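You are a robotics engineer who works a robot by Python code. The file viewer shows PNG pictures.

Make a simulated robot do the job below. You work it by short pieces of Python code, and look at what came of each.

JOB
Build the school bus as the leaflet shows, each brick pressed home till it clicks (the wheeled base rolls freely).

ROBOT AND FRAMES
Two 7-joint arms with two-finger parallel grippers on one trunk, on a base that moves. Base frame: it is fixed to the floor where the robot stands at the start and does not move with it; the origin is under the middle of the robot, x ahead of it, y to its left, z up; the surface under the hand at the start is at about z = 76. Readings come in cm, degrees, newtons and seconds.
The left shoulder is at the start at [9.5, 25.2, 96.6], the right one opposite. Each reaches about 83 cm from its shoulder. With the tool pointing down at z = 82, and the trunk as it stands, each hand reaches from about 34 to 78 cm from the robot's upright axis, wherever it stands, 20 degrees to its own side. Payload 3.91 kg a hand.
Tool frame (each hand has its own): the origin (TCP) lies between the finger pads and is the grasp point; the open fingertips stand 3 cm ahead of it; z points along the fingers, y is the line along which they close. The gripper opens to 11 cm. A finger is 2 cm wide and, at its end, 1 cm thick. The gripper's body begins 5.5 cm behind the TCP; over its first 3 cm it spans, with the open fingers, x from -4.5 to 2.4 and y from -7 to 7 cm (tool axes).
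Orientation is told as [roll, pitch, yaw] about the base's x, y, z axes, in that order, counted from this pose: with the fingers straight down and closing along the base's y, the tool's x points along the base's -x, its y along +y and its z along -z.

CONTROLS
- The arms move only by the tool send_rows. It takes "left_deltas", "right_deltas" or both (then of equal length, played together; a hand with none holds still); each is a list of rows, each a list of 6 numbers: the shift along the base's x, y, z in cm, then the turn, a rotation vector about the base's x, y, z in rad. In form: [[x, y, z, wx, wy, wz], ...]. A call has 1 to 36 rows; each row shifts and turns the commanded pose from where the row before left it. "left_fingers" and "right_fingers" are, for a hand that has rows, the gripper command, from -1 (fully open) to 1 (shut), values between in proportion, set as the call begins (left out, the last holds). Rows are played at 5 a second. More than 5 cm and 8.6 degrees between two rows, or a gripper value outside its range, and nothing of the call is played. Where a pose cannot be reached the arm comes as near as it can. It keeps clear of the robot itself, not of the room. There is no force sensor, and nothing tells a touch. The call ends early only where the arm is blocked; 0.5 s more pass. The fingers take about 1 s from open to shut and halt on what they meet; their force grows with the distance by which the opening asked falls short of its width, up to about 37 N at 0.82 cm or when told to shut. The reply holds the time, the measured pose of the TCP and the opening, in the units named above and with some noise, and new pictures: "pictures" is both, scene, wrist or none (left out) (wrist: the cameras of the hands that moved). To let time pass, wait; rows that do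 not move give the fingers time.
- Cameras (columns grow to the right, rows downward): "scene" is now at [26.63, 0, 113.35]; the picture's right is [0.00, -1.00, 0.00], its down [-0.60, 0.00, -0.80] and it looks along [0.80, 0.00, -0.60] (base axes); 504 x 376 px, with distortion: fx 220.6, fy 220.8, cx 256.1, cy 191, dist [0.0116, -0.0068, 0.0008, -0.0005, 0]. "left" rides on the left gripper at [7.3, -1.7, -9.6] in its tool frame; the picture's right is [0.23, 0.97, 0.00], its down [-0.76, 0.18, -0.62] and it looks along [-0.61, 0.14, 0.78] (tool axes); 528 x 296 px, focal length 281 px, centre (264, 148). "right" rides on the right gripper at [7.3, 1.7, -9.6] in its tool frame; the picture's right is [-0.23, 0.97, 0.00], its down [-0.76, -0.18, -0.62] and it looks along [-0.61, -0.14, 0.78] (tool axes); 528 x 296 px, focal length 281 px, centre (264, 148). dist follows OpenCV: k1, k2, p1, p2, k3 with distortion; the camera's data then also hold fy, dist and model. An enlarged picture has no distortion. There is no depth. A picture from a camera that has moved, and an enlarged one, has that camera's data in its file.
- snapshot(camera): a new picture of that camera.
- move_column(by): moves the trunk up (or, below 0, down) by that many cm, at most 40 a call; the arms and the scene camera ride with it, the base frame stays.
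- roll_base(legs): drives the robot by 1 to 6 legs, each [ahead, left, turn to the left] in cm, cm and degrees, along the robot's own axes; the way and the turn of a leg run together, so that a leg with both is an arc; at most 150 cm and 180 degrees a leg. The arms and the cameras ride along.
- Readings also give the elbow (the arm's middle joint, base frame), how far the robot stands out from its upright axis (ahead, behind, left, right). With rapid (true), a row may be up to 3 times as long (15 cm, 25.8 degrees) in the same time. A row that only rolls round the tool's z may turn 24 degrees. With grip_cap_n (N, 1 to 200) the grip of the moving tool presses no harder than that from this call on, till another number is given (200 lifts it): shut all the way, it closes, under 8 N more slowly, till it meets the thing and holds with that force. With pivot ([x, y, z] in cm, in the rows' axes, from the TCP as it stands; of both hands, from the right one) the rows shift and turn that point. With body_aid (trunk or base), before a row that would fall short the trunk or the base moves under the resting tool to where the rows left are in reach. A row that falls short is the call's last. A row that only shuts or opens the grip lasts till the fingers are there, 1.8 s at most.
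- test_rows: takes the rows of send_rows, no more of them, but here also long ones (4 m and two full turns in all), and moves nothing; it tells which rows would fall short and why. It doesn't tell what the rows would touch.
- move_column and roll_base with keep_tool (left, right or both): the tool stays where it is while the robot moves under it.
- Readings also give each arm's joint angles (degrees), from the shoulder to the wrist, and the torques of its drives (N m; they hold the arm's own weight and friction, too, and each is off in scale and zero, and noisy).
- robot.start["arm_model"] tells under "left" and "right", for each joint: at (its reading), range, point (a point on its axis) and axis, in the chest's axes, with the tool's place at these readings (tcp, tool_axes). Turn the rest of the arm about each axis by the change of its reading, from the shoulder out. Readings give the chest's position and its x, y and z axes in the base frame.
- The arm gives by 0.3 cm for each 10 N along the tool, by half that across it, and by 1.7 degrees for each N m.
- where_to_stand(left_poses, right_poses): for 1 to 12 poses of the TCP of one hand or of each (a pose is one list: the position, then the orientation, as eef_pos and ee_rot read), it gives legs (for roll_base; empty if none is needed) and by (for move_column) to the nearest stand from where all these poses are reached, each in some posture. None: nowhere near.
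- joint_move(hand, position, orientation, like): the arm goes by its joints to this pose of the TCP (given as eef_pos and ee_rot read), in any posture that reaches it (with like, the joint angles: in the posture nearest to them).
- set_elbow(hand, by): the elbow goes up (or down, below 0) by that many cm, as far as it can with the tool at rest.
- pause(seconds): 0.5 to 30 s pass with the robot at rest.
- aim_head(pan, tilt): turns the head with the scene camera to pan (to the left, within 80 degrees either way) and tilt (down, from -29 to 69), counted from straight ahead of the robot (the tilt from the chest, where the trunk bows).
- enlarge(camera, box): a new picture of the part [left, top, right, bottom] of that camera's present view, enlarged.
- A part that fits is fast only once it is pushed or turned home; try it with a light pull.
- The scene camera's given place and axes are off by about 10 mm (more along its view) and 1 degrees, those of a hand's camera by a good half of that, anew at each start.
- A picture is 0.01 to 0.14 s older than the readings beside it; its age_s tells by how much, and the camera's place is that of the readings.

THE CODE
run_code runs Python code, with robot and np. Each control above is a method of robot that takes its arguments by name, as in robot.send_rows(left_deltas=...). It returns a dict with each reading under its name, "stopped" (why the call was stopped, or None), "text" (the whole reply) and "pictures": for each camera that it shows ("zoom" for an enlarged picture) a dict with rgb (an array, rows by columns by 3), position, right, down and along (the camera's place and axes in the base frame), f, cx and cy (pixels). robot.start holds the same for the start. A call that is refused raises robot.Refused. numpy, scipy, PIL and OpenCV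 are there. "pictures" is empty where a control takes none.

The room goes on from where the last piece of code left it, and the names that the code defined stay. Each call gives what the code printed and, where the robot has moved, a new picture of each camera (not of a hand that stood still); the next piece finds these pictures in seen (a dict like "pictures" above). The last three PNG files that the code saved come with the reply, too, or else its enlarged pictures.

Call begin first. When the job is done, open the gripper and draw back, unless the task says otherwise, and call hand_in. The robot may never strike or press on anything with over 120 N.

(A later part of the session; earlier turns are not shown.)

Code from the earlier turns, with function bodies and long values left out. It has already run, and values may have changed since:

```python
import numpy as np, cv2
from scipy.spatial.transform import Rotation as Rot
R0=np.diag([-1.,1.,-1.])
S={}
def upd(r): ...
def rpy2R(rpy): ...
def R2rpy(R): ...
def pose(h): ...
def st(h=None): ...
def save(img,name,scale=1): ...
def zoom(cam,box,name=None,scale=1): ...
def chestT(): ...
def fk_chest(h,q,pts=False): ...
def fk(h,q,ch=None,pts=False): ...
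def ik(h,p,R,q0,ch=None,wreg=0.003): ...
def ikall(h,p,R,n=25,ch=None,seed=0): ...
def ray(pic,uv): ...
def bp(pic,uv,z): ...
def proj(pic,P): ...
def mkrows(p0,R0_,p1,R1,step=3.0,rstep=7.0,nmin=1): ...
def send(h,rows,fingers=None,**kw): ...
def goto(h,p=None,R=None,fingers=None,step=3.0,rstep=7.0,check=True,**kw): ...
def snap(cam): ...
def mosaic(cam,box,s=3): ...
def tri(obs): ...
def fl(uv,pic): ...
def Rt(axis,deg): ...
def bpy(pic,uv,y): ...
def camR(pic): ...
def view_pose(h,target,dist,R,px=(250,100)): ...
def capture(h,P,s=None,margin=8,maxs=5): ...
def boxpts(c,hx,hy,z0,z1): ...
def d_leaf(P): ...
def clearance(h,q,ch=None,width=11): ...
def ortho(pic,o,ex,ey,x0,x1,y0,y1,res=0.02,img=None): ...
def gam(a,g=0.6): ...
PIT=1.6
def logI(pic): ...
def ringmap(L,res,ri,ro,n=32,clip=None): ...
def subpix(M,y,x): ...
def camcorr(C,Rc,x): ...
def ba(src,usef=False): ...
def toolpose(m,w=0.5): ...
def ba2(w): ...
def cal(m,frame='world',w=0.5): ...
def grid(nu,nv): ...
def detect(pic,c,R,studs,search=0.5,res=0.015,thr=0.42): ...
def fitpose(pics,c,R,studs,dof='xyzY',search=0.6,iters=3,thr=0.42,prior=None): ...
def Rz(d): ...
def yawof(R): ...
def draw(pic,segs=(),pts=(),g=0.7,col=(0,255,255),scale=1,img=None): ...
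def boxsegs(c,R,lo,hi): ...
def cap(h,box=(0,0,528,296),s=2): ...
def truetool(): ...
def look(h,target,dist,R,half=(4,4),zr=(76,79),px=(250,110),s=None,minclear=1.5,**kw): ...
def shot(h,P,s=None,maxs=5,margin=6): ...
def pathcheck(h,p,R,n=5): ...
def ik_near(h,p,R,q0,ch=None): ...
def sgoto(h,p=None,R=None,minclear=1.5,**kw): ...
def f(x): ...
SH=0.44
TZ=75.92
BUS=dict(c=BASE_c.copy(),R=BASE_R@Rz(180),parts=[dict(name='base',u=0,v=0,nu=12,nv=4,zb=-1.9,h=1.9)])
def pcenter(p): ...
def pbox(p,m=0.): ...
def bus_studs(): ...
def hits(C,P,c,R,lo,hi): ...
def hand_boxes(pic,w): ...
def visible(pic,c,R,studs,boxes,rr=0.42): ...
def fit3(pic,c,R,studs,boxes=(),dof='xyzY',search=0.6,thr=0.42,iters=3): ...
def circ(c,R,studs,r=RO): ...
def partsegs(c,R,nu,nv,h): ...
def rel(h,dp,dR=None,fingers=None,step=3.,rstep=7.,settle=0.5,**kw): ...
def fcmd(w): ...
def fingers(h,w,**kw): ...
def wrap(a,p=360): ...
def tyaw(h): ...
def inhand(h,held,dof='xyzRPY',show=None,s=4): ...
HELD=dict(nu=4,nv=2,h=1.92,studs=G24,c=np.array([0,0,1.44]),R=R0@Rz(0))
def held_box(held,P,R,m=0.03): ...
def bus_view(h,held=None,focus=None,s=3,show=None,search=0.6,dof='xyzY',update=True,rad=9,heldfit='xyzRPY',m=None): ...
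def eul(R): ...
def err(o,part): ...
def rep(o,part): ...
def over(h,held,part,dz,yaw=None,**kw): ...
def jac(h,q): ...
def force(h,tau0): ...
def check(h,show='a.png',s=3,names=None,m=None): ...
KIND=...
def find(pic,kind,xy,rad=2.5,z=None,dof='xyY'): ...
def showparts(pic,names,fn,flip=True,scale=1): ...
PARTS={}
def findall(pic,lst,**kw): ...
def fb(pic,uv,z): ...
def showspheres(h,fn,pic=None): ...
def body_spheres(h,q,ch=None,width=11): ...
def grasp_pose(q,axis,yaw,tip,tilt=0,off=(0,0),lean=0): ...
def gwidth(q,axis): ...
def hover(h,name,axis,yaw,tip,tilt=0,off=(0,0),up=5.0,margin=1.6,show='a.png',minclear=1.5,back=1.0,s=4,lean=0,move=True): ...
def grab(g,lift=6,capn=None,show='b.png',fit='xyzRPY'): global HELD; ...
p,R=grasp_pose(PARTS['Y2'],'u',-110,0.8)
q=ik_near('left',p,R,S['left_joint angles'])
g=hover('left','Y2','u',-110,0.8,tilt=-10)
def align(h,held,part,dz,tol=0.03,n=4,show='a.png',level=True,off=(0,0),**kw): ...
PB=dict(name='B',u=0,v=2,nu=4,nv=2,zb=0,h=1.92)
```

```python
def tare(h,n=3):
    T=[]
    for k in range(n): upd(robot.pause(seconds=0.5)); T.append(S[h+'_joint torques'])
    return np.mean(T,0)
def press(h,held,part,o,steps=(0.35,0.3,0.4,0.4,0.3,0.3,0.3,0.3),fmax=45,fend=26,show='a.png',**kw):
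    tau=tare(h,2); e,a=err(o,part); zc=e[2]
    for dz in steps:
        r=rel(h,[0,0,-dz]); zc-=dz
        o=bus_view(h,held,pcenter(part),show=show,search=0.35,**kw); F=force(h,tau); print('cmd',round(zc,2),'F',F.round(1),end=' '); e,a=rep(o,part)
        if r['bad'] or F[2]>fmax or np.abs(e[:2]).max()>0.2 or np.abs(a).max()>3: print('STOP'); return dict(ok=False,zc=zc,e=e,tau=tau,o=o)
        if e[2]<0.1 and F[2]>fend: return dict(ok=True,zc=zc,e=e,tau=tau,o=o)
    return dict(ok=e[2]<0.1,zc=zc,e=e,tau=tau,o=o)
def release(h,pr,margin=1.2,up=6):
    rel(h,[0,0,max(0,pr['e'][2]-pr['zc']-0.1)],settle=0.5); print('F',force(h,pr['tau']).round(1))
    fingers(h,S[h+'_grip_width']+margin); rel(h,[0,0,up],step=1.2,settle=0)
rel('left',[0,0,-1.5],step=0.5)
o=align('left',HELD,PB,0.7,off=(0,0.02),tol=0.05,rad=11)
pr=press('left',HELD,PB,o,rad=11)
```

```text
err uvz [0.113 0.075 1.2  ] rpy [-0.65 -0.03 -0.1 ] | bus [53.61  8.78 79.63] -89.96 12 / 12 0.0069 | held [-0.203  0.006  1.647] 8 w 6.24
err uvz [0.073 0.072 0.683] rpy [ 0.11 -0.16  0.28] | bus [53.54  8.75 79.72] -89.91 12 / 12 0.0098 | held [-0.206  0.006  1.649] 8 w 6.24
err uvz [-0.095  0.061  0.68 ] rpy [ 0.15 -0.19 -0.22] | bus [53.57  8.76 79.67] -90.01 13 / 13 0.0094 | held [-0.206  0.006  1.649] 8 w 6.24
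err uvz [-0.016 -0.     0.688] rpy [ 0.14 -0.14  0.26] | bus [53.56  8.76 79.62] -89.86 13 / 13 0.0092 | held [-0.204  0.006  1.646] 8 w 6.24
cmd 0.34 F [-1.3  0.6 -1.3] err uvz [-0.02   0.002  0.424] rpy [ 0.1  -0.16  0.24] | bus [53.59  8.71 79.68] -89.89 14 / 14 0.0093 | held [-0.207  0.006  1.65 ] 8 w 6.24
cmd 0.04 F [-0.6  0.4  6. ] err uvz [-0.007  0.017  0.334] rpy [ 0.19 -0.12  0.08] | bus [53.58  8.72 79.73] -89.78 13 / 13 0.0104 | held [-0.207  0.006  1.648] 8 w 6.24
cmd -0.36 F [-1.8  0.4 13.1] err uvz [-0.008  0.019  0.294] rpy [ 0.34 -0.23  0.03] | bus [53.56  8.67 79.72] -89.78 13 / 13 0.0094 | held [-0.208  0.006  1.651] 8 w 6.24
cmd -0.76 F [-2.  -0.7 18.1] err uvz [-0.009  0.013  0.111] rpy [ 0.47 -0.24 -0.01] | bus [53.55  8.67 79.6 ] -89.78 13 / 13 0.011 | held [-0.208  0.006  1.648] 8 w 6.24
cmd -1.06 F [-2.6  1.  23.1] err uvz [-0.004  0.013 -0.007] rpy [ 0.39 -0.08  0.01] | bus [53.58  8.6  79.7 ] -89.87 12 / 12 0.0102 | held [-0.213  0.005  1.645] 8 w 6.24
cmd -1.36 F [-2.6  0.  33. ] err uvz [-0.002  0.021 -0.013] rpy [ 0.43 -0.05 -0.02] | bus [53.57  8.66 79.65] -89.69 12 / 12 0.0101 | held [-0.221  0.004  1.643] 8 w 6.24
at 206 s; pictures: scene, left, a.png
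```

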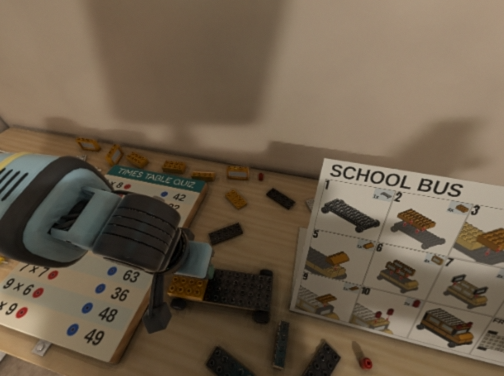

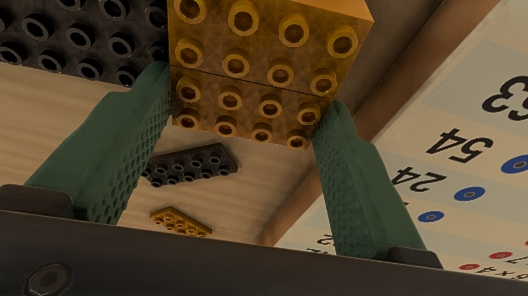

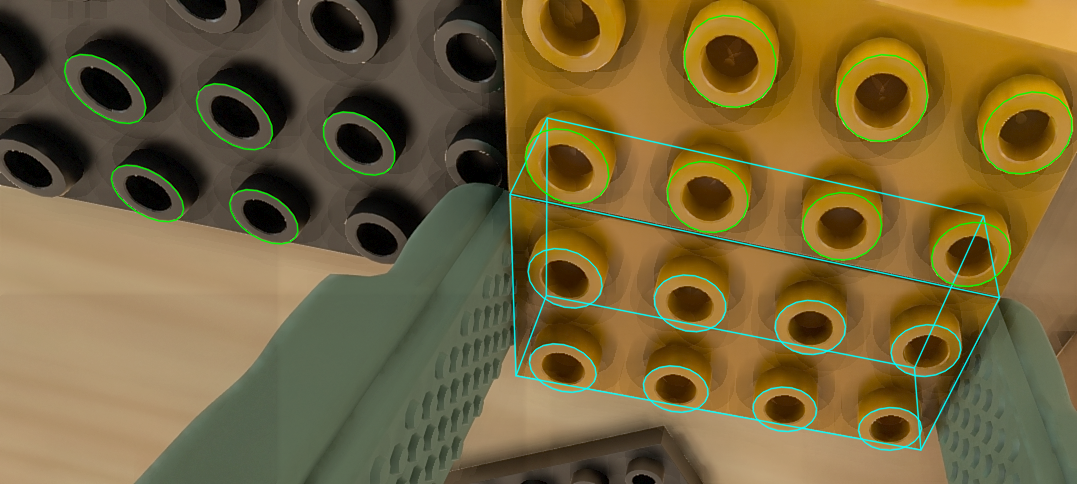

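```python
release('left',pr); BUS['parts'].append(PB)
def gocheck(**kw):
    sgoto('left',[BUS['c'][0]+0.8,BUS['c'][1]+7,BUS['c'][2]+10+max(p['zb']+p['h'] for p in BUS['parts'])],[0,0,-80],fingers=-1); upd(robot.pause(seconds=0.5)); return check('left',**kw)
gocheck()
def plan(h,name,axis,yaw,tip,tilts,ch=None,off=(0,0),q0=None,lean=0):
    for t in tilts:
        p,R=grasp_pose(PARTS[name],axis,yaw,tip,t,off,lean); q,e,m=ik(h,p,R,np.array(q0 if q0 is not None else S[h+'_joint angles']),ch)
        cl=clearance(h,q,ch,width=gwidth(PARTS[name],axis)+1.6); print(name,axis,t,p.round(1),R2rpy(R).round(),q.round(),'e',round(e,2),[(float(a),b) for a,b in cl])
plan('left','Y3','u',0,0.6,(-10,-15,-20,-25,-30)); plan('left','Y4','u',-20,0.6,(-10,-15,-20,-25,-30))
```

```text
F [2.1 1.2 3.5]
bus [53.44  8.68 79.61] [ -0.14   0.25 -89.69] 42 / 42 0.005
   base [-0.009 -0.002  0.011] 0.02 28 0.005
   A [0.001 0.002 0.   ] -0.02 6 0.0033
   B [-0.004 -0.002  0.011] -0.0 8 0.0019
Y3 u -10 [85.5 32.7 79.6] [  0. -10.   0.] [104.  38. -78.  60.  74. -75.  22.] e 0.0 [(34.9, 'fore'), (2.7, 'body')]
Y3 u -15 [85.2 32.7 79.7] [  0. -15.   0.] [102.  41. -78.  67.  71. -71.  26.] e 0.0 [(35.0, 'fore'), (3.6, 'body')]
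Y3 u -20 [85.  32.7 79.7] [  0. -20.   0.] [104.  44. -83.  73.  70. -65.  31.] e 0.0 [(35.1, 'fore'), (4.4, 'body')]
Y3 u -25 [84.8 32.7 79.7] [  0. -25.   0.] [ 96.  46. -73.  78.  61. -64.  33.] e 0.0 [(34.8, 'wrist'), (4.9, 'finger')]
Y3 u -30 [84.6 32.7 79.6] [  0. -30.   0.] [ 94.  48. -72.  82.  56. -60.  37.] e 0.0 [(34.4, 'wrist'), (4.9, 'finger')]
Y4 u -10 [86.9 45.7 79.6] [  0. -10. -23.] [104.  32. -63.  23.  73. -76. -35.] e 0.0 [(36.5, 'upper'), (1.2, 'body')]
Y4 u -15 [86.7 45.8 79.7] [  0. -15. -23.] [102.  39. -68.  36.  81. -71. -30.] e 0.0 [(38.7, 'upper'), (2.0, 'body')]
Y4 u -20 [86.5 45.9 79.7] [  0. -20. -23.] [ 99.  44. -67.  44.  83. -67. -28.] e 0.0 [(39.8, 'upper'), (2.9, 'body')]
Y4 u -25 [86.3 45.9 79.7] [  0. -25. -23.] [ 98.  48. -70.  50.  88. -61. -27.] e 0.0 [(40.5, 'upper'), (3.6, 'finger')]
Y4 u -30 [86.1 46.  79.6] [  0. -30. -23.] [ 96.  51. -69.  54.  90. -55. -27.] e 0.0 [(41.0, 'upper'), (3.6, 'finger')]
at 213 s; pictures: scene, left, a.png
```

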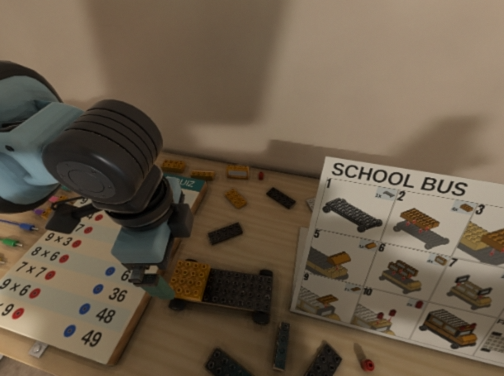

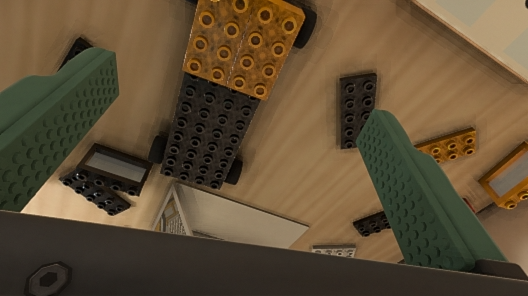

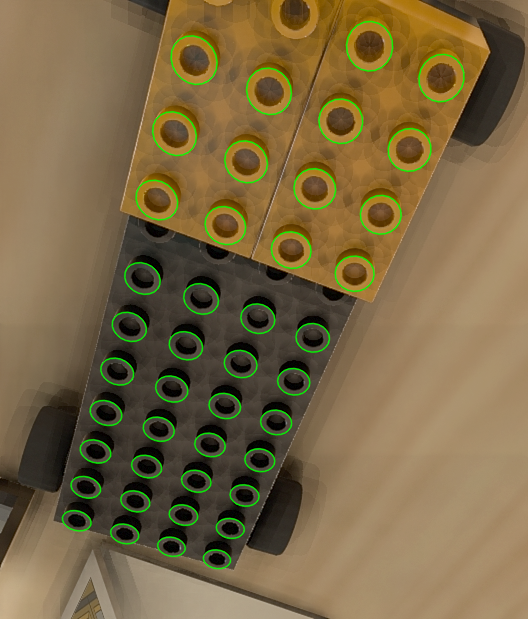

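```python
sgoto('left',[70,28,92],[0,-10,-20])
g=hover('left','Y3','u',0,0.6,tilt=-20,up=5.5); st('left')
```

```text
Y3 at [86.15 33.06 78.34] 89.85 8 / 8 0.0043 moved [0.27 0.32 0.06]
path [(34.8, 'wrist'), (4.2, 'body')]
left [84.05, 32.86, 84.91] [0.1, -20.3, -0.4] w 7.91 q [113.9, 47.9, -93.3, 78.8, 76.1, -64.6, 34.1] elb [49.79, 45.92, 107.08]
t 217.5 stopped None
at 217 s; pictures: scene, left, a.png
```

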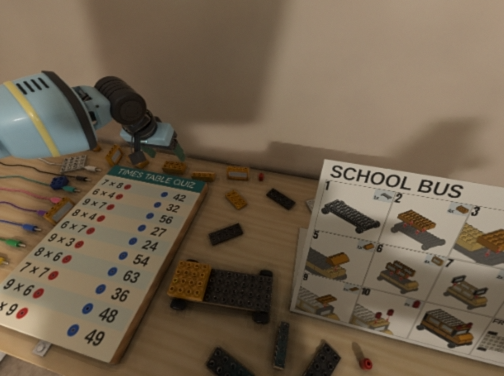

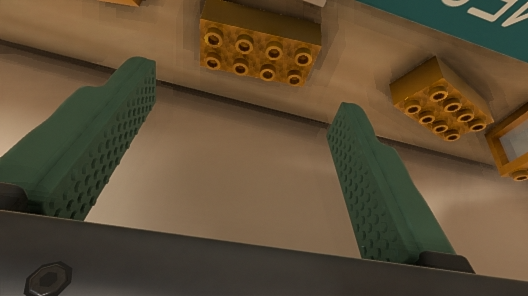

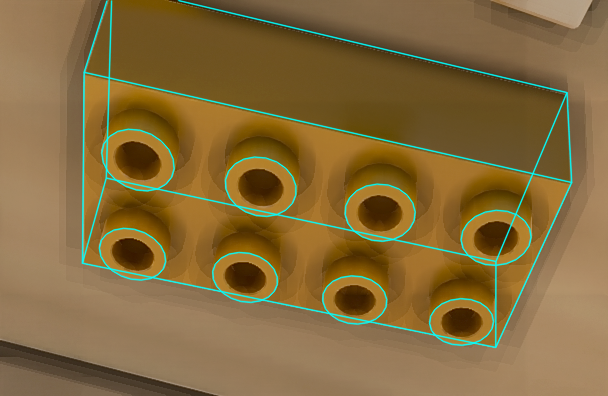

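```python
def pose_avg(h):
    p,R=pose(h); pf,_=fk(h,S[h+'_joint angles']); return p,R
def setdown(h,xy,pyaw,tyaw_hint,above=3.0,margin=1.4,up=6,minclear=1.5,pre=True):
    held=HELD; cands=[Rz(pyaw+k)@held['R'].T for k in(0,180)]
    Rn=min(cands,key=lambda R:abs(wrap(R2rpy(R)[2]-tyaw_hint))); c=np.r_[xy,TZ+held['h']+SH]; p=c-Rn@held['c']
    sgoto(h,p+[0,0,above],Rn,minclear=minclear); upd(robot.pause(seconds=0.5)); tau=np.array(S[h+'_joint torques'])
    m=dict(snap(h),cam=h); m['tp'],m['tR']=pose(h); P,Rm=toolpose(m)
    rel(h,p-P+[0,0,0.4],Rn@Rm.T,step=1.0,settle=0); rel(h,[0,0,-0.5],step=0.25); print('setdown F',force(h,tau).round(1))
    fingers(h,S[h+'_grip_width']+margin); rel(h,[0,0,up],step=1.2,settle=0)
    PARTS[held['name']].update(c=c,R=Rn@held['R'])
grab(g,lift=6.5)
sgoto('left',[74,24,88],None)
setdown('left',(71.5,16.0),0,-90)
sgoto('left',[70.5,16,87],[0,0,-45])
g=hover('left','Y3','v',0,0.8); st('left')
```

```text
grip 6.26 expected 6.36
inhand [-0.237  0.008  1.452] [19.53  0.2  89.4 ] 8 / 8 0.0021
  shift [ 0.09  0.01 -0.16] [-0.47 -0.01 -0.63]
setdown F [-0.8 -0.1  5.4]
Y3 at [71.42 16.15 78.36] 0.07 8 / 8 0.0037 moved [-0.08  0.15  0.08]
path [(15.9, 'body'), (13.8, 'wrist')]
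left [70.49, 16.1, 84.74] [-0.2, 0.2, -0.5] w 4.73 q [120.0, 38.0, -99.6, 100.0, 88.3, -80.4, 61.7] elb [53.51, 41.58, 108.86]
t 236.2 stopped None
at 236 s; pictures: scene, left, b.png, a.png
```

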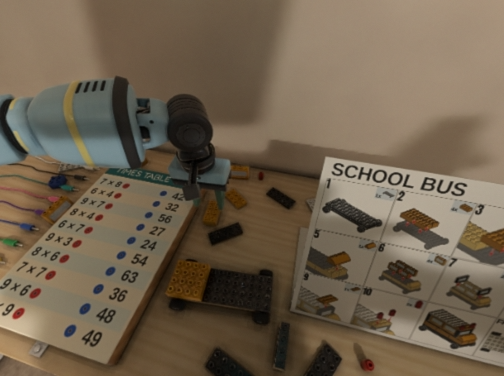

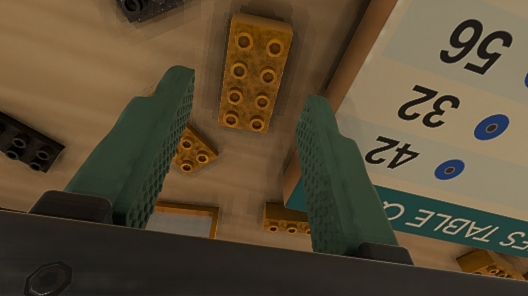

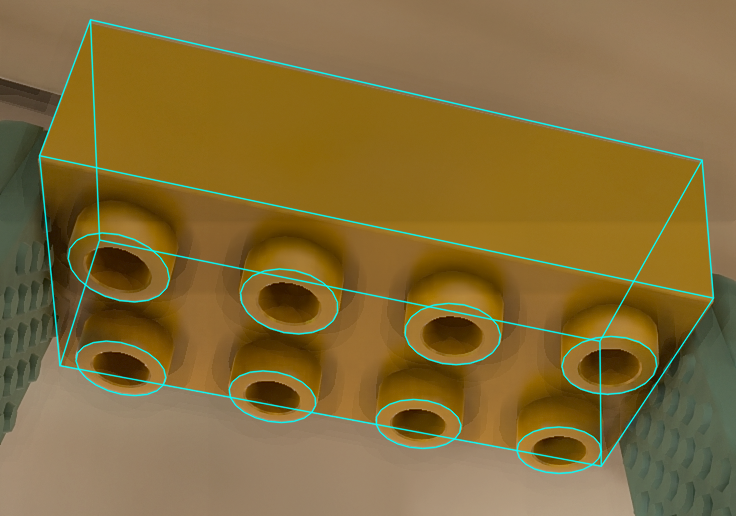

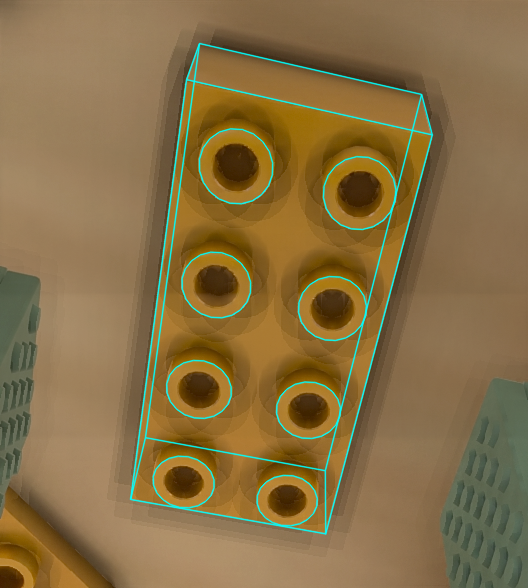

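```python
grab(g,lift=8,show=None)
PC=dict(name='C',u=4,v=0,nu=4,nv=2,zb=0,h=1.92)
over('left',HELD,PC,4.2,yaw=-90); upd(robot.pause(seconds=0.5)); st('left')
o=align('left',HELD,PC,2.7,off=(0.15,0),tol=0.08,rad=11)
rel('left',[0,0,-1.5],step=0.5)
o=align('left',HELD,PC,0.7,off=(0.03,0),tol=0.05,rad=11)
```

```text
grip 3.03 expected 3.16
inhand [-0.027  0.009  1.511] [-0.08  0.07 -0.62] 8 / 8 0.0056
  shift [-0.03  0.01  0.07] [-0.08  0.07 -0.62]
left [51.72, 8.86, 87.28] [0.2, -0.1, -89.1] w 3.03 q [121.7, 33.7, -99.2, 135.0, 85.0, -83.1, 12.4] elb [54.86, 39.62, 110.16]
t 244.5 stopped None
err uvz [-0.163 -0.166  4.191] rpy [ 0.11 -0.06  0.23] | bus [53.49  8.61 79.63] -89.93 4 / 4 0.009 | held [-0.03   0.009  1.509] 8 w 3.03
err uvz [0.196 0.018 2.737] rpy [ 0.07  0.07 -0.21] | bus [53.66  8.6  79.56] -89.85 7 / 7 0.0066 | held [-0.029  0.008  1.508] 8 w 3.03
err uvz [0.173 0.061 1.166] rpy [ 0.08  0.16 -0.2 ] | bus [53.57  8.62 79.57] -89.85 10 / 10 0.0081 | held [-0.032  0.008  1.51 ] 8 w 3.03
err uvz [0.004 0.041 0.649] rpy [0.14 0.19 0.29] | bus [53.53  8.56 79.53] -89.85 11 / 11 0.0089 | held [-0.033  0.008  1.512] 8 w 3.03
at 250 s; pictures: scene, left, a.png
```

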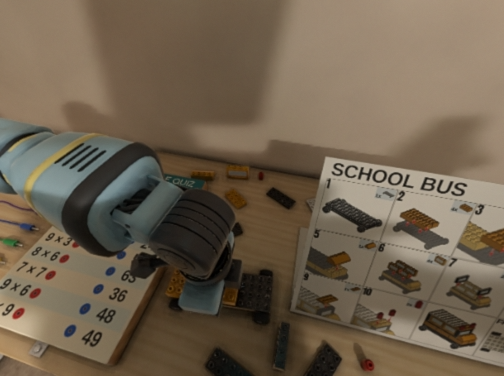

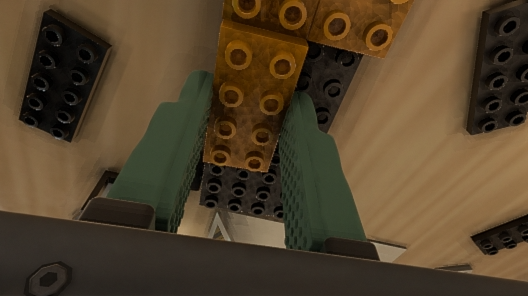

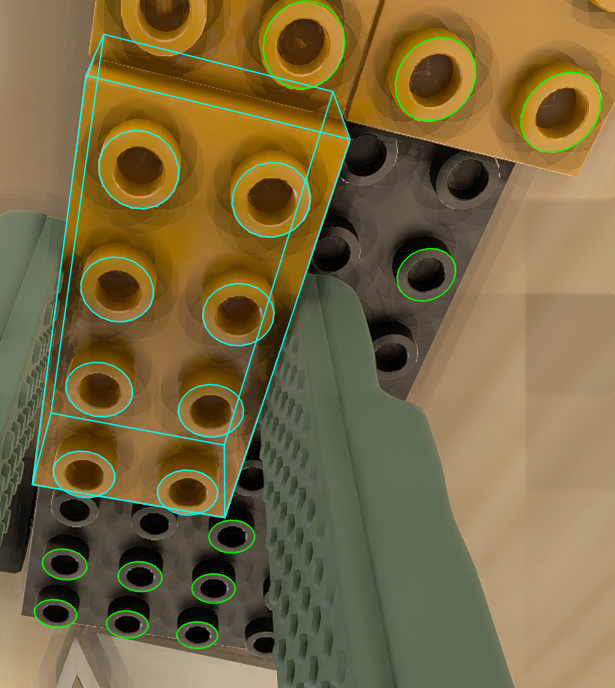

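```python
pr=press('left',HELD,PC,o,rad=11,show=None)
if pr['ok']:
    release('left',pr); BUS['parts'].append(PC); gocheck(show='b.png')
    sgoto('left',[72,38,92],[0,-15,-25])
    g=hover('left','Y4','u',-20,0.6,tilt=-24,up=5.5,margin=1.3); st('left')
```

```text
cmd 0.3 F [ 3.3 -1.3  0.7] err uvz [ 0.006 -0.02   0.399] rpy [0.28 0.07 0.08] | bus [53.69  8.63 79.64] -89.66 10 / 10 0.0061 | held [-0.035  0.008  1.511] 8 w 3.03
cmd -0.0 F [0.3 0.7 8.2] err uvz [ 0.006 -0.017  0.356] rpy [ 0.22 -0.03  0.07] | bus [53.57  8.49 79.56] -89.65 11 / 11 0.0058 | held [-0.033  0.007  1.508] 8 w 3.03
cmd -0.4 F [ 0.3 -0.4 16.3] err uvz [-0.001 -0.028  0.341] rpy [ 0.41 -0.04  0.08] | bus [53.65  8.59 79.5 ] -89.67 11 / 11 0.0091 | held [-0.034  0.008  1.509] 8 w 3.03
cmd -0.8 F [ 1.4  0.1 21. ] err uvz [-0.007 -0.029  0.054] rpy [ 0.41 -0.03  0.1 ] | bus [53.61  8.4  79.57] -89.73 13 / 13 0.0083 | held [-0.034  0.007  1.508] 8 w 3.03
cmd -1.1 F [ 1.5 -0.5 25.2] err uvz [ 0.001 -0.019  0.028] rpy [ 0.29 -0.19  0.08] | bus [53.57  8.36 79.59] -89.69 13 / 13 0.0058 | held [-0.037  0.008  1.512] 8 w 3.03
cmd -1.4 F [-1.2 -0.4 35.9] err uvz [-0.005 -0.016  0.038] rpy [ 0.1  -0.07  0.09] | bus [53.57  8.32 79.51] -89.68 13 / 13 0.0074 | held [-0.036  0.011  1.498] 8 w 3.03
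F [ 0.2 -0.3  1.5]
bus [53.48  8.64 79.6 ] [ -0.14   0.26 -89.57] 42 / 42 0.0047
   base [ 0.     0.    -0.001] -0.01 20 0.0056
   A [-0.003  0.001  0.008] -0.01 6 0.0022
   B [-0.006 -0.003  0.016] -0.03 8 0.0028
   C [-0.006  0.002  0.008] -0.01 8 0.0026
Y4 at [87.3  45.89 78.42] 66.73 8 / 8 0.0047 moved [0.04 0.36 0.14]
path [(40.7, 'upper'), (3.5, 'body')]
left [85.45, 46.2, 85.39] [-0.3, -23.9, -22.9] w 7.64 q [114.2, 53.0, -92.2, 56.4, 100.2, -59.8, -22.8] elb [47.84, 48.16, 106.77]
t 267.1 stopped None
at 267 s; pictures: scene, left, b.png, a.png
```

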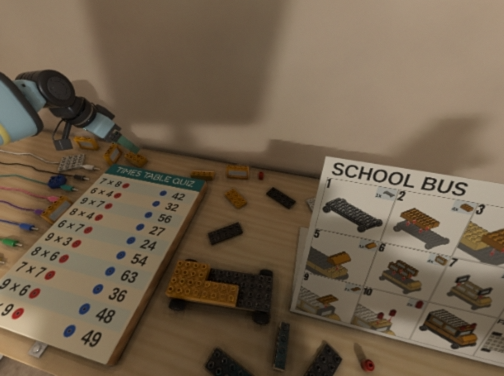

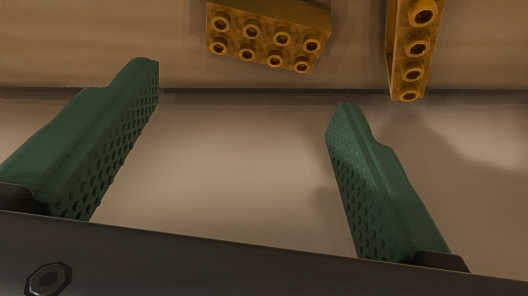

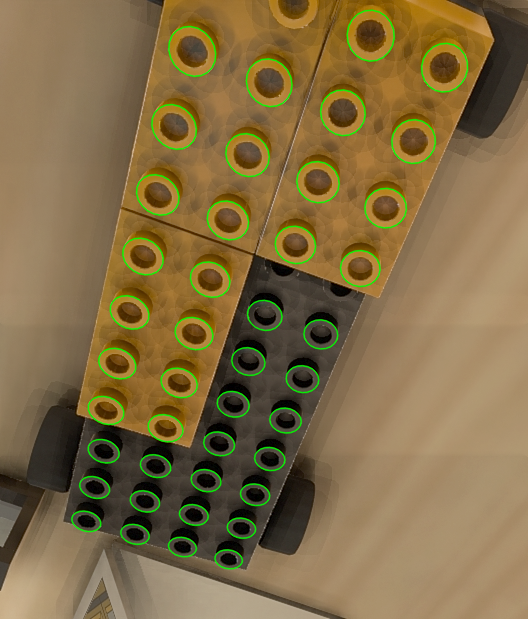

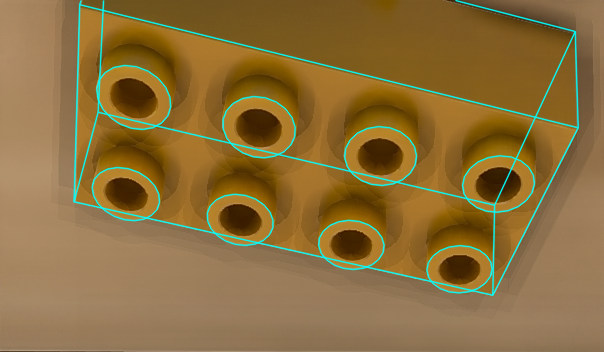

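```python
def hand_pts(w):
    P=[]
    for s in(-1,1):
        for z in np.arange(-5.5,3.01,0.25):
            th=1.0 if z>0.3 else 1.8
            for x in np.linspace(-1,1,5):
                for y in(0,th/2,th): P.append([x,s*(w/2+y),z])
    for x in np.linspace(-4.5,2.4,8):
        for y in np.linspace(-7,7,15): P.append([x,y,-5.5])
    return np.array(P)
def boxdist(P,c,R,lo,hi):
    L=(P-c)@R; return np.linalg.norm(np.maximum(np.maximum(np.array(lo)-L,L-np.array(hi)),0),axis=1).min()
QZ=dict(c=np.array([80.6,20.4,78.4]),R=Rz(-4.85))
def neigh(p,R,w,skip=(),ups=(0,1,2,3,4),bus=True):
    out={}
    P=np.concatenate([p+[0,0,u]+hand_pts(w)@R.T for u in ups])
    for n,q in PARTS.items():
        if n in skip or q.get('placed'): continue
        K=KIND[q['kind']]; out[n]=boxdist(P,q['c'],q['R'],(-K['nu']*.8,-K['nv']*.8,-SH-K['h']),(K['nu']*.8,K['nv']*.8,0))
    out['quiz']=boxdist(P,QZ['c'],QZ['R'],(-42.5,0,-3),(0,29,0))
    if bus:
        zt=max(q['zb']+q['h'] for q in BUS['parts']); out['bus']=min(boxdist(P,BUS['c'],BUS['R'],(-9.6,-3.2,-3),(9.6,3.2,zt)),*[boxdist(P,BUS['c'],BUS['R'],(s*8-1.6,-4.9,-3.7),(s*8+1.6,4.9,-.5)) for s in(-1,1)])
    return {k:round(float(v),2) for k,v in sorted(out.items(),key=lambda kv:kv[1]) if v<3}
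for n in('Y2','Y3'): PARTS[n]['placed']=True
m=cal(shot('left',boxpts([87.2,52.7],3.5,1.5,76,80.3),s=3)); findall(m,[('WY2','WIN',(87.3,53))],rad=1); showparts(m,['WY2'],'a.png')
print(neigh(g['p'],g['R'],S['left_grip_width'],skip=['Y4']))
```

```text
WY2 [87.44 53.11 80.2 ] 6.7 4 0.0254 0.94
{'WY2': 0.34, 'quiz': 1.27}
at 267 s; pictures: a.png
```

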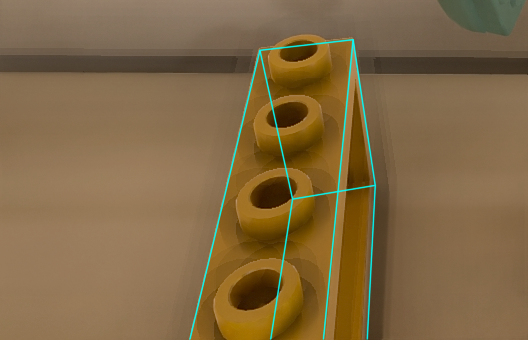

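```python
for tip in(0.6,0.9):
  for sh in(0,0.25):
    for t in (-24,-20):
        p,R=grasp_pose(g['q'],'u',-20,tip,t); p=p-R[:,1]*sh
        print(tip,sh,t,neigh(p,R,S['left_grip_width'],skip=[]))
```

```text
0.6 0 -24 {'WY2': 0.34, 'Y4': 0.62, 'quiz': 1.27}
0.6 0 -20 {'WY2': 0.46, 'Y4': 0.62, 'quiz': 1.41}
0.6 0.25 -24 {'Y4': 0.37, 'WY2': 0.55, 'quiz': 1.21}
0.6 0.25 -20 {'Y4': 0.37, 'WY2': 0.67, 'quiz': 1.35}
0.9 0 -24 {'WY2': 0.41, 'Y4': 0.62, 'quiz': 1.48}
0.9 0 -20 {'WY2': 0.5, 'Y4': 0.62, 'quiz': 1.61}
0.9 0.25 -24 {'Y4': 0.37, 'WY2': 0.61, 'quiz': 1.42}
0.9 0.25 -20 {'Y4': 0.37, 'WY2': 0.72, 'quiz': 1.55}
at 267 s; pictures: none, as the robot has not moved
```

```python
p,R=grasp_pose(g['q'],'u',-20,0.7,-20); g['p'],g['R']=p-R[:,1]*0.15,R
grab(g,lift=7,show=None)
m=cal(shot('left',boxpts([87.2,52.7],3.5,1.5,76,80.3),s=3)); findall(m,[('WY2','WIN',(87.3,53))],rad=1)
sgoto('left',[74,28,89],None)
setdown('left',(71.5,16.0),0,-90)
sgoto('left',[70.5,16,87],[0,0,-45])
g=hover('left','Y4','v',0,1.92+0.06,margin=0.8); st('left')
```

```text
grip 6.25 expected 6.36
inhand [-0.4    0.006  1.582] [19.07  0.15 90.  ] 8 / 8 0.0043
  shift [-0.11 -0.14 -0.12] [-0.93  0.14 -0.05]
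WY2 [87.44 53.08 80.2 ] 6.6 2 0.0063 0.8
setdown F [0.3 0.4 4.3]
Y4 at [71.64 16.12 78.3 ] 0.14 8 / 8 0.0038 moved [0.14 0.12 0.02]
path [(15.6, 'body'), (13.6, 'wrist')]
left [70.51, 15.95, 85.77] [-0.2, -0.2, -0.4] w 3.93 q [123.9, 37.6, -103.7, 100.3, 90.9, -78.0, 61.8] elb [53.87, 41.42, 110.87]
t 285.2 stopped None
at 285 s; pictures: scene, left, a.png
```

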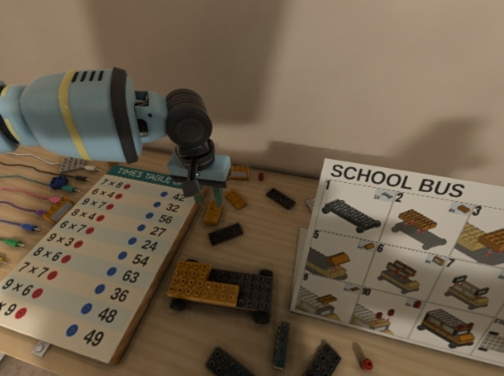

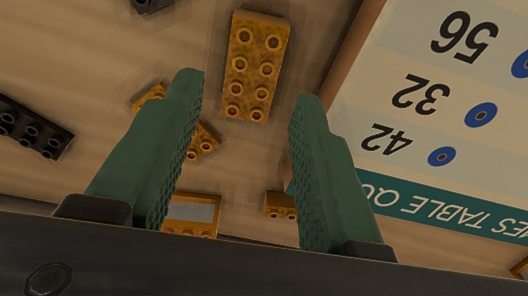

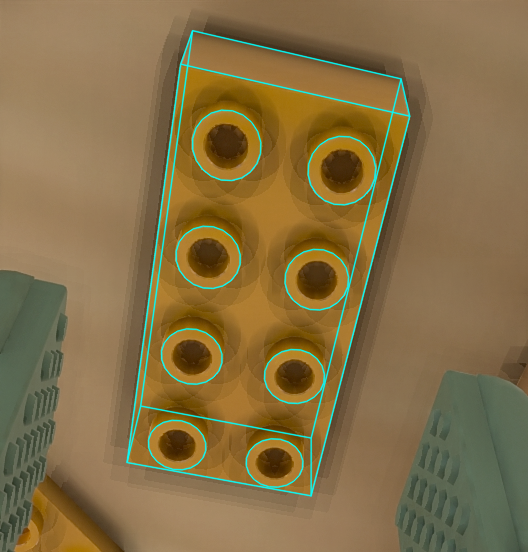

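```python
q=g['q']; d=g['p']-g['P']; dR=g['R']@g['Rt'].T
rel('left',[d[0],d[1],d[2]+0.38+0.6],dR,fingers=1,step=1.5); upd(robot.pause(seconds=1)); tau=tare('left',2)
def part_in_tool(h,q,s=4,dof='xyz',show=None):
    K=KIND[q['kind']]; m=cal(shot(h,q['c']+boxpts([0,0],K['nu']*.8,K['nv']*.8,-SH-K['h'],0)@q['R'].T,s=s,margin=12))
    c,R,i=fit3(m,q['c'],q['R'],K['studs'],hand_boxes(m,S[h+'_grip_width']),dof=dof,search=0.5,thr=0.35)
    if show: save(draw(m,partsegs(c,R,K['nu'],K['nv'],K['h'])+(circ(c,R,K['studs'][i['I']]) if i['n'] else [])),show)
    return m['R'].T@(c-m['P']),i
for k in range(7):
    ct,i=part_in_tool('left',q,show='a.png'); F=force('left',tau); print(k,ct.round(3),i['n'],i['rms'],F.round(1),S['left_eef_pos'])
    if F[2]>6: break
    rel('left',[0,0,-0.2])
```

```text
0 [0.014 0.025 3.51 ] 2 0.0 [-0.1  0.1  0. ] [71.65, 16.14, 81.73]
1 [0.017 0.025 3.345] 2 0.0017 [ 0.2 -0.1 -0.1] [71.62, 16.19, 81.84]
2 [0.103 0.017 3.163] 2 0.0013 [-0.  -0.4 -0.4] [71.72, 16.24, 81.47]
3 [0.098 0.018 2.987] 2 0.0005 [-0.3 -0.3  0.6] [71.78, 16.17, 81.32]
4 [0.1   0.018 2.977] 2 0.0004 [ 1.  -0.3  3.7] [71.78, 16.17, 81.31]
5 [0.099 0.019 2.977] 2 0.0006 [-0.9  1.5 10.5] [71.78, 16.18, 81.31]
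at 294 s; pictures: scene, left, a.png
```

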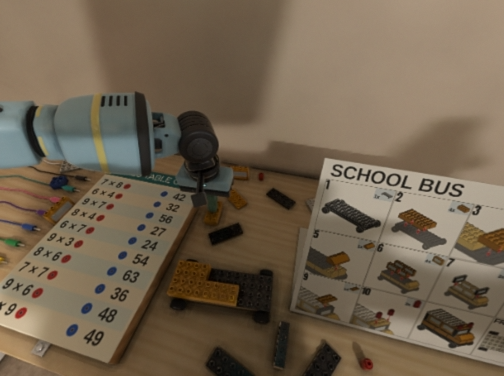

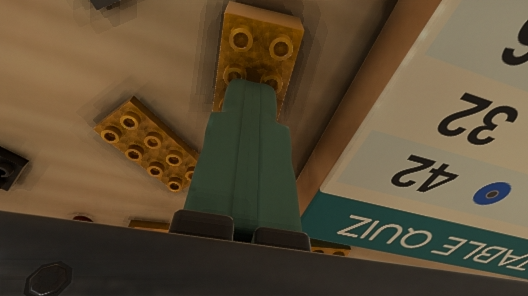

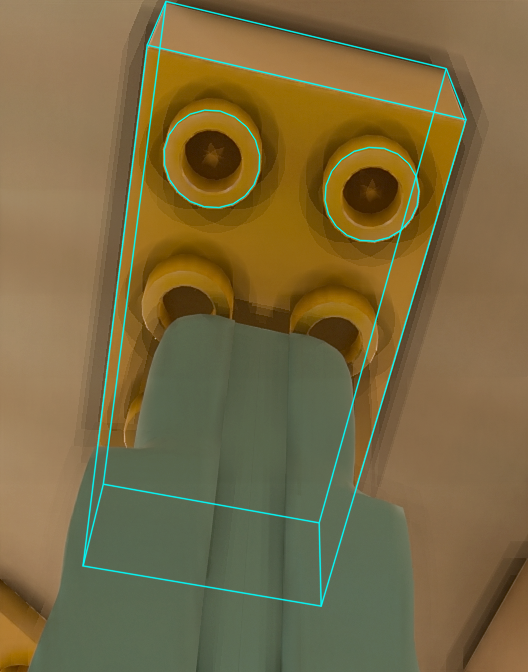

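```python
rel('left',[0,0,1.5]); fingers('left',3.9)
g=hover('left','Y4','v',0,1.92+0.06,move=False)
def studgrab(g,capn=20,lift=3,show='b.png',expect=2.53,depth=0.37):
    global HELD
    h=g['h']; K=KIND[g['q']['kind']]; d=g['p']-g['P']; dR=g['R']@g['Rt'].T
    rel(h,[d[0],d[1],d[2]+0.55],dR,step=1.0)
    for k in range(3):
        ct,i=part_in_tool(h,g['q']); print(' pre',ct.round(3),i['n'])
        e=ct-[0,0,2.98-depth]
        if k and abs(e[2])<0.04 and abs(e[0])<0.12: break
        rel(h,g['R']@(e*[1,1,1]),step=0.5)
    w=fingers(h,0,grip_cap_n=capn); upd(robot.pause(seconds=0.5)); print('grip',w)
    HELD=dict(K,c=ct,R=g['R'].T@g['q']['R'],name=g['name'],kind=g['q']['kind'],nmin=2)
    if abs(w-expect)>0.35: raise RuntimeError('grip width off')
    rel(h,[0,0,lift],step=0.8)
    c,R,i=inhand(h,HELD,show=show); print('  shift',(c-HELD['c']).round(2),eul(HELD['R'].T@R).round(2)); HELD['c'],HELD['R']=c,R
studgrab(g,lift=1.0); st('left')
```

```text
Y4 at [71.57 16.08 78.36] 0.01 8 / 8 0.0023 moved [-0.08 -0.04  0.08]
path [(16.4, 'body'), (13.6, 'wrist')]
 pre [-0.012  0.013  3.138] 8
 pre [-0.012  0.027  2.685] 8
 pre [0.084 0.012 2.582] 8
grip 2.48
inhand [0.049 0.01  2.616] [ 0.25 -0.59 -0.85] 7 / 7 0.016
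  shift [-0.03 -0.    0.03] [ 0.25 -0.59 -0.85]
left [71.75, 16.41, 81.84] [-0.2, 0.1, 0.1] w 2.48 q [119.8, 35.9, -105.0, 95.5, 88.7, -74.9, 59.8] elb [54.11, 40.24, 109.05]
t 301.6 stopped None
at 302 s; pictures: scene, left, a.png, b.png
```

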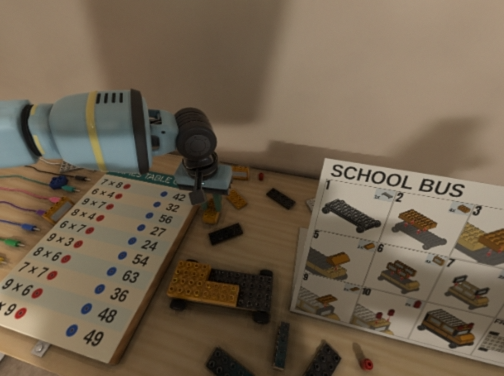

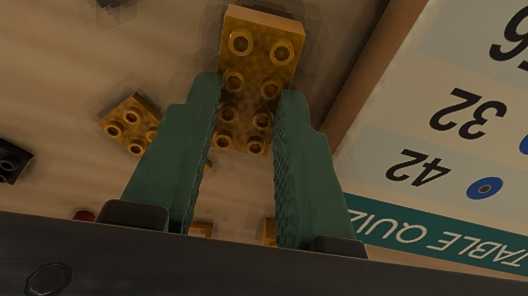

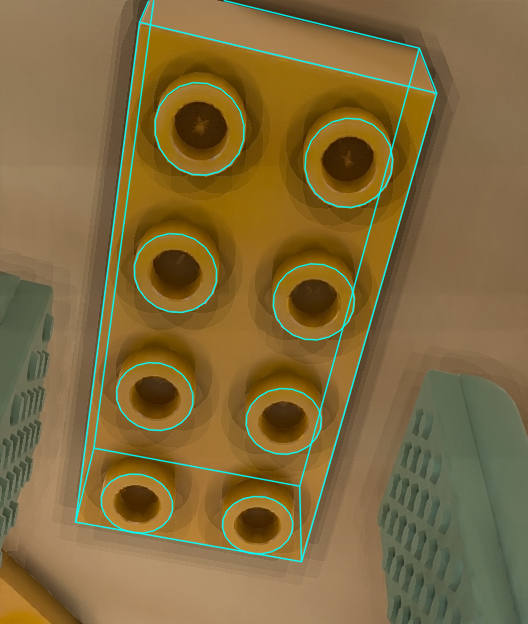

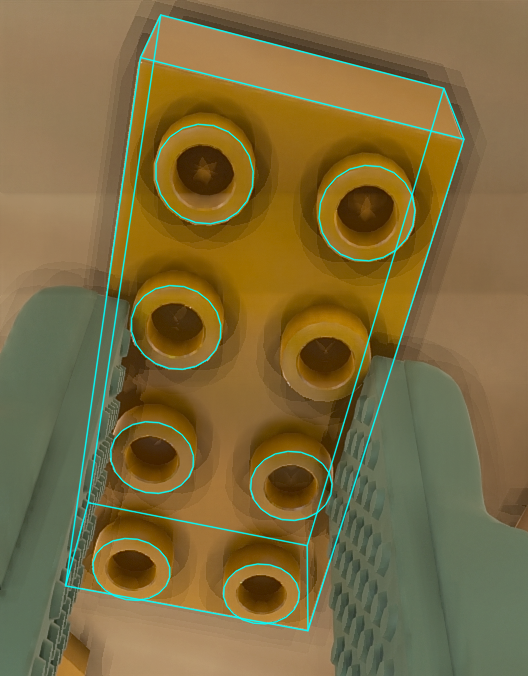

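```python
upd(robot.pause(seconds=4)); c,R,i=inhand('left',HELD)
rel('left',[0,0,7],step=1.2); c,R,i=inhand('left',HELD); HELD['c'],HELD['R']=c,R
PD=dict(name='D',u=4,v=2,nu=4,nv=2,zb=0,h=1.92)
over('left',HELD,PD,4.0,yaw=-90,step=2,rstep=6); upd(robot.pause(seconds=0.5)); st('left')
o=align('left',HELD,PD,2.7,off=(0.17,0.17),tol=0.08,rad=11)
```

```text
inhand [0.037 0.009 2.643] [ 0.1  -0.87 -0.87] 8 / 8 0.0154
inhand [0.047 0.011 2.622] [ 0.04 -0.71 -0.83] 7 / 7 0.0155
left [55.1, 8.57, 88.15] [-0.1, 0.8, -88.5] w 2.48 q [128.4, 32.5, -102.4, 128.8, 90.5, -80.2, 6.9] elb [54.89, 38.51, 112.78]
t 311.7 stopped None
err uvz [-0.069 -0.088  4.073] rpy [ 0.1   0.17 -0.03] | bus [53.6   8.54 79.53] -89.36 4 / 4 0.0048 | held [0.055 0.011 2.596] 7 w 2.48
err uvz [0.124 0.133 2.635] rpy [ 0.09  0.18 -0.  ] | bus [53.54  8.62 79.61] -89.38 6 / 6 0.0054 | held [0.049 0.012 2.604] 7 w 2.48
at 313 s; pictures: scene, left, a.png
```

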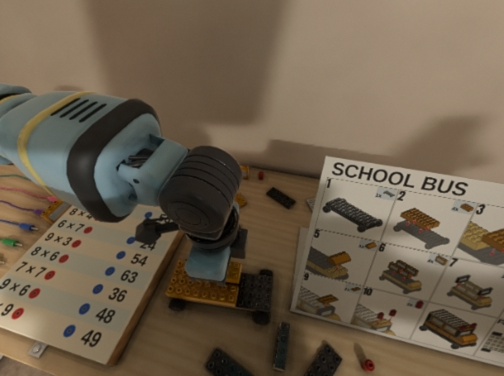

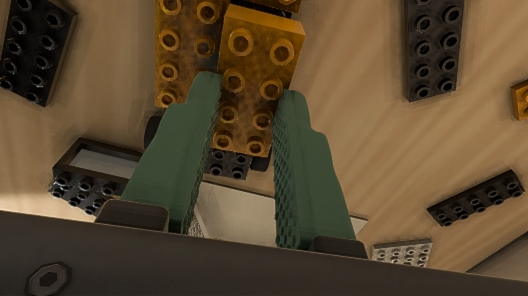

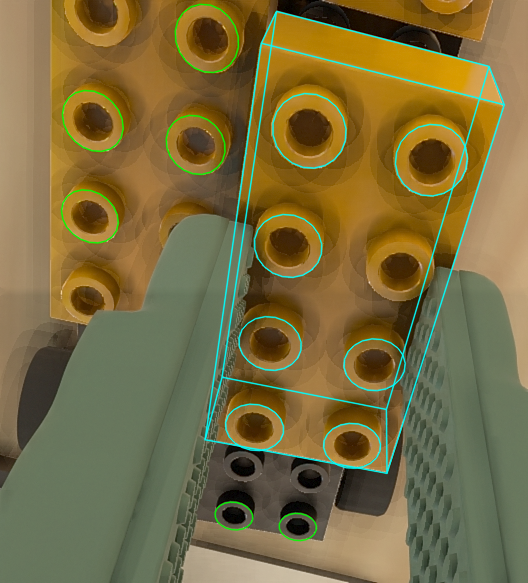

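```python
rel('left',[0,0,-1.4],step=0.4)
o=align('left',HELD,PD,0.7,off=(0.035,0.035),tol=0.045,rad=11,n=5)
def seat(h,held,part,o,zt=0.2,show='a.png',**kw):
    tau=tare(h,2); e,a=err(o,part); zc=e[2]
    for z in (0.42,zt):
        rel(h,[0,0,z-zc]); zc=z
        o=bus_view(h,held,pcenter(part),show=show,search=0.35,**kw); F=force(h,tau); print('cmd',round(zc,2),'F',F.round(1),end=' '); e,a=rep(o,part)
    return dict(zc=zc,e=e,a=a,tau=tau,o=o)
pr=seat('left',HELD,PD,o,rad=11)
```

```text
err uvz [0.115 0.112 1.176] rpy [-0.05  0.42 -0.02] | bus [53.54  8.57 79.57] -89.39 9 / 9 0.0067 | held [0.051 0.011 2.599] 7 w 2.48
err uvz [ 0.029 -0.003  0.708] rpy [ 0.03  0.26 -0.01] | bus [53.66  8.46 79.56] -89.39 7 / 7 0.0049 | held [0.041 0.012 2.616] 7 w 2.48
cmd 0.42 F [ 0.3 -0.2 -0.3] err uvz [0.017 0.01  0.419] rpy [-0.02  0.35  0.04] | bus [53.58  8.5  79.55] -89.43 9 / 9 0.0061 | held [0.045 0.012 2.606] 7 w 2.48
cmd 0.2 F [-1.   0.3  4.9] err uvz [0.023 0.009 0.402] rpy [-0.03  0.24  0.02] | bus [53.59  8.47 79.56] -89.49 9 / 9 0.005 | held [0.043 0.013 2.611] 7 w 2.48
at 319 s; pictures: scene, left, a.png
```

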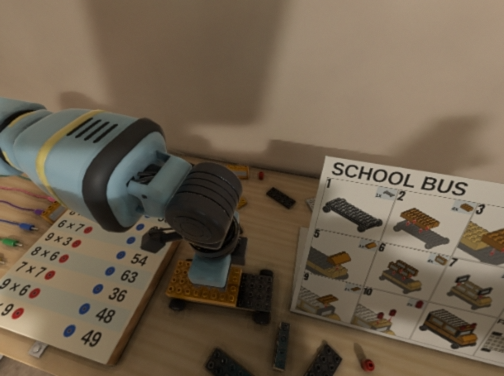

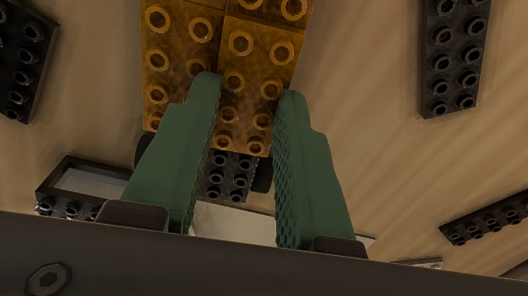

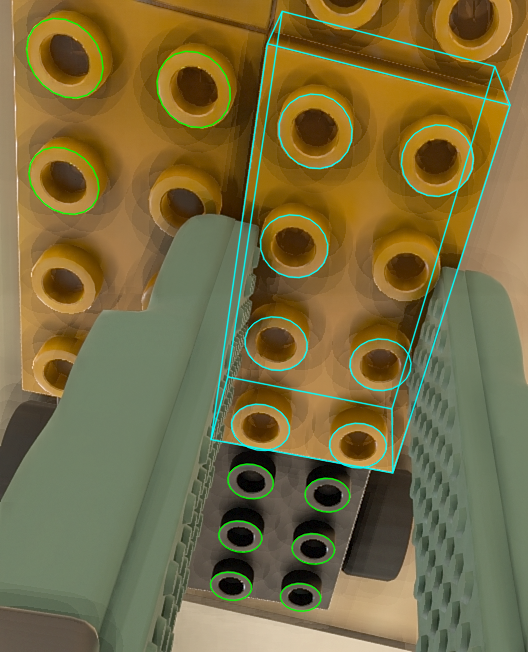

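```python
def loose_view(h,part,kind,c_guess=None,dof='xyzRPY',show='a.png',s=3,rad=11,dz=0.4):
    # pose of a part that lies on the bus, relative to its place
    K=KIND[kind]; p,Rt_=pose(h); Rp=Rz(part.get('rot',0))
    cw=BUS['c']+BUS['R']@(pcenter(part)+[0,0,dz]); held=dict(K,c=Rt_.T@(cw-p),R=Rt_.T@BUS['R']@Rp,nmin=2)
    o=bus_view(h,held,pcenter(part),show=show,search=0.45,rad=rad,s=s,heldfit=dof); return o
def letgo(h,pr,margin=0.7,up=1.1):
    rel(h,[0,0,max(0,pr['e'][2]-pr['zc']-0.03)]); fingers(h,S[h+'_grip_width']+margin,grip_cap_n=200); rel(h,[0,0,up],step=0.5)
letgo('left',pr)
o=loose_view('left',PD,'Y'); rep(o,PD)
```

```text
err uvz [0.001 0.011 0.451] rpy [-0.14  0.77 -0.08] | bus [53.58  8.5  79.59] -89.53 9 / 9 0.0059 | held [-0.065  0.01   3.583] 8 w 3.14
at 323 s; pictures: scene, left, a.png
```

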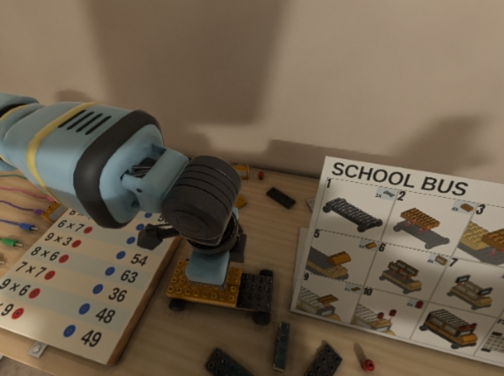

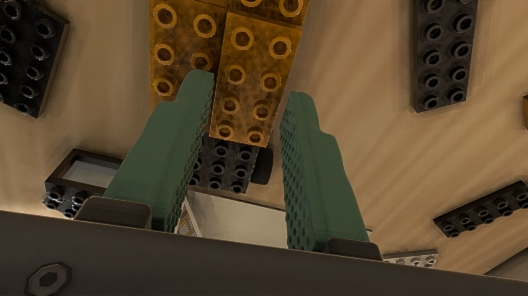

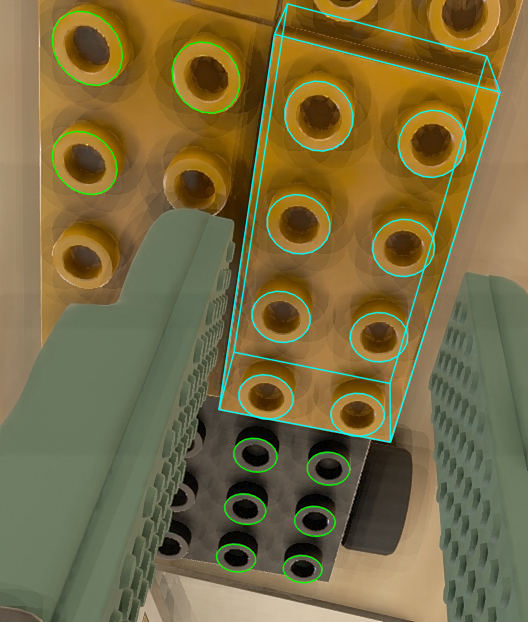

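```python
def tip_view(h,part,show=None,rad=11,extra=None):
    o=bus_view(h,extra,pcenter(part),show=show,search=0.4,rad=rad,heldfit=None)
    tip=o['R'].T@(o['P']+o['Rt']@[0,0,2.98]-o['c'])-pcenter(part); return tip,o
def thumb(h,part,kind,at=(0,0),w=0.4,steps=(0.45,0.5,0.4,0.4,0.3,0.3,0.3),fend=28,fmax=55,show='a.png',rad=11):
    K=KIND[kind]
    if w is not None: fingers(h,w)
    upd(robot.pause(seconds=0.5))
    def ex(dz):
        p,Rt_=pose(h); cw=BUS['c']+BUS['R']@(pcenter(part)+[0,0,dz]); return dict(K,c=Rt_.T@(cw-p),R=Rt_.T@BUS['R']@Rz(part.get('rot',0)))
    for k in range(3):
        tip,o=tip_view(h,part,rad=rad,extra=ex(0.44)); d=np.r_[at,0.7]-tip; print('tip',tip.round(2),o['i']['n'])
        if o['i']['n']<3: raise RuntimeError('bus fit poor')
        if np.abs(d).max()<0.12: break
        rel(h,o['R']@d,step=0.7)
    tau=tare(h,2); zc=tip[2]; ok=False
    for dz in steps:
        r=rel(h,[0,0,-dz]); zc-=dz; tip,o=tip_view(h,part,show=show,rad=rad,extra=ex(0.2)); F=force(h,tau)
        print('cmd',round(zc,2),'F',F.round(1),'tip',tip.round(3),o['i']['n'],'bus',o['c'].round(2))
        if r['bad'] or F[2]>fmax: print('STOP'); break
        if tip[2]<0.1 and F[2]>fend: ok=True; break
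    rel(h,[0,0,tip[2]-zc+1.2],step=0.7); return ok
ok=thumb('left',PD,'Y'); print(ok)
if ok:
    BUS['parts'].append(PD); PARTS['Y4']['placed']=True; rel('left',[0,0,4],settle=0); gocheck(show='b.png')
```

```text
tip [-0.04  0.04  1.  ] 6
tip [ 0.08 -0.05  0.75] 6
cmd 0.3 F [-0.4 -1.5  1.7] tip [-0.04  -0.052  0.35 ] 6 bus [53.68  8.48 79.62]
cmd -0.2 F [-1.9 -1.1 12.5] tip [-0.032 -0.05   0.295] 6 bus [53.54  8.39 79.62]
cmd -0.6 F [-0.5 -0.2 20.7] tip [-0.027 -0.061  0.058] 6 bus [53.57  8.34 79.68]
cmd -1.0 F [-0.7 -0.7 24.9] tip [-0.049 -0.059 -0.012] 6 bus [53.59  8.18 79.58]
cmd -1.3 F [-0.2 -0.1 31.4] tip [-0.052 -0.058 -0.018] 6 bus [53.59  8.16 79.57]
True
bus [53.54  8.61 79.62] [ -0.12   0.24 -89.68] 42 / 42 0.0043
   base [ 0.001  0.008 -0.001] -0.06 12 0.005
   A [-0.007  0.003  0.02 ] -0.09 6 0.0032
   B [-0.004 -0.002  0.013] 0.01 8 0.0016
   C [-0.005  0.001  0.008] -0.01 8 0.0032
   D [-0.006 -0.002  0.006] -0.02 8 0.002
at 336 s; pictures: scene, left, a.png, b.png
```

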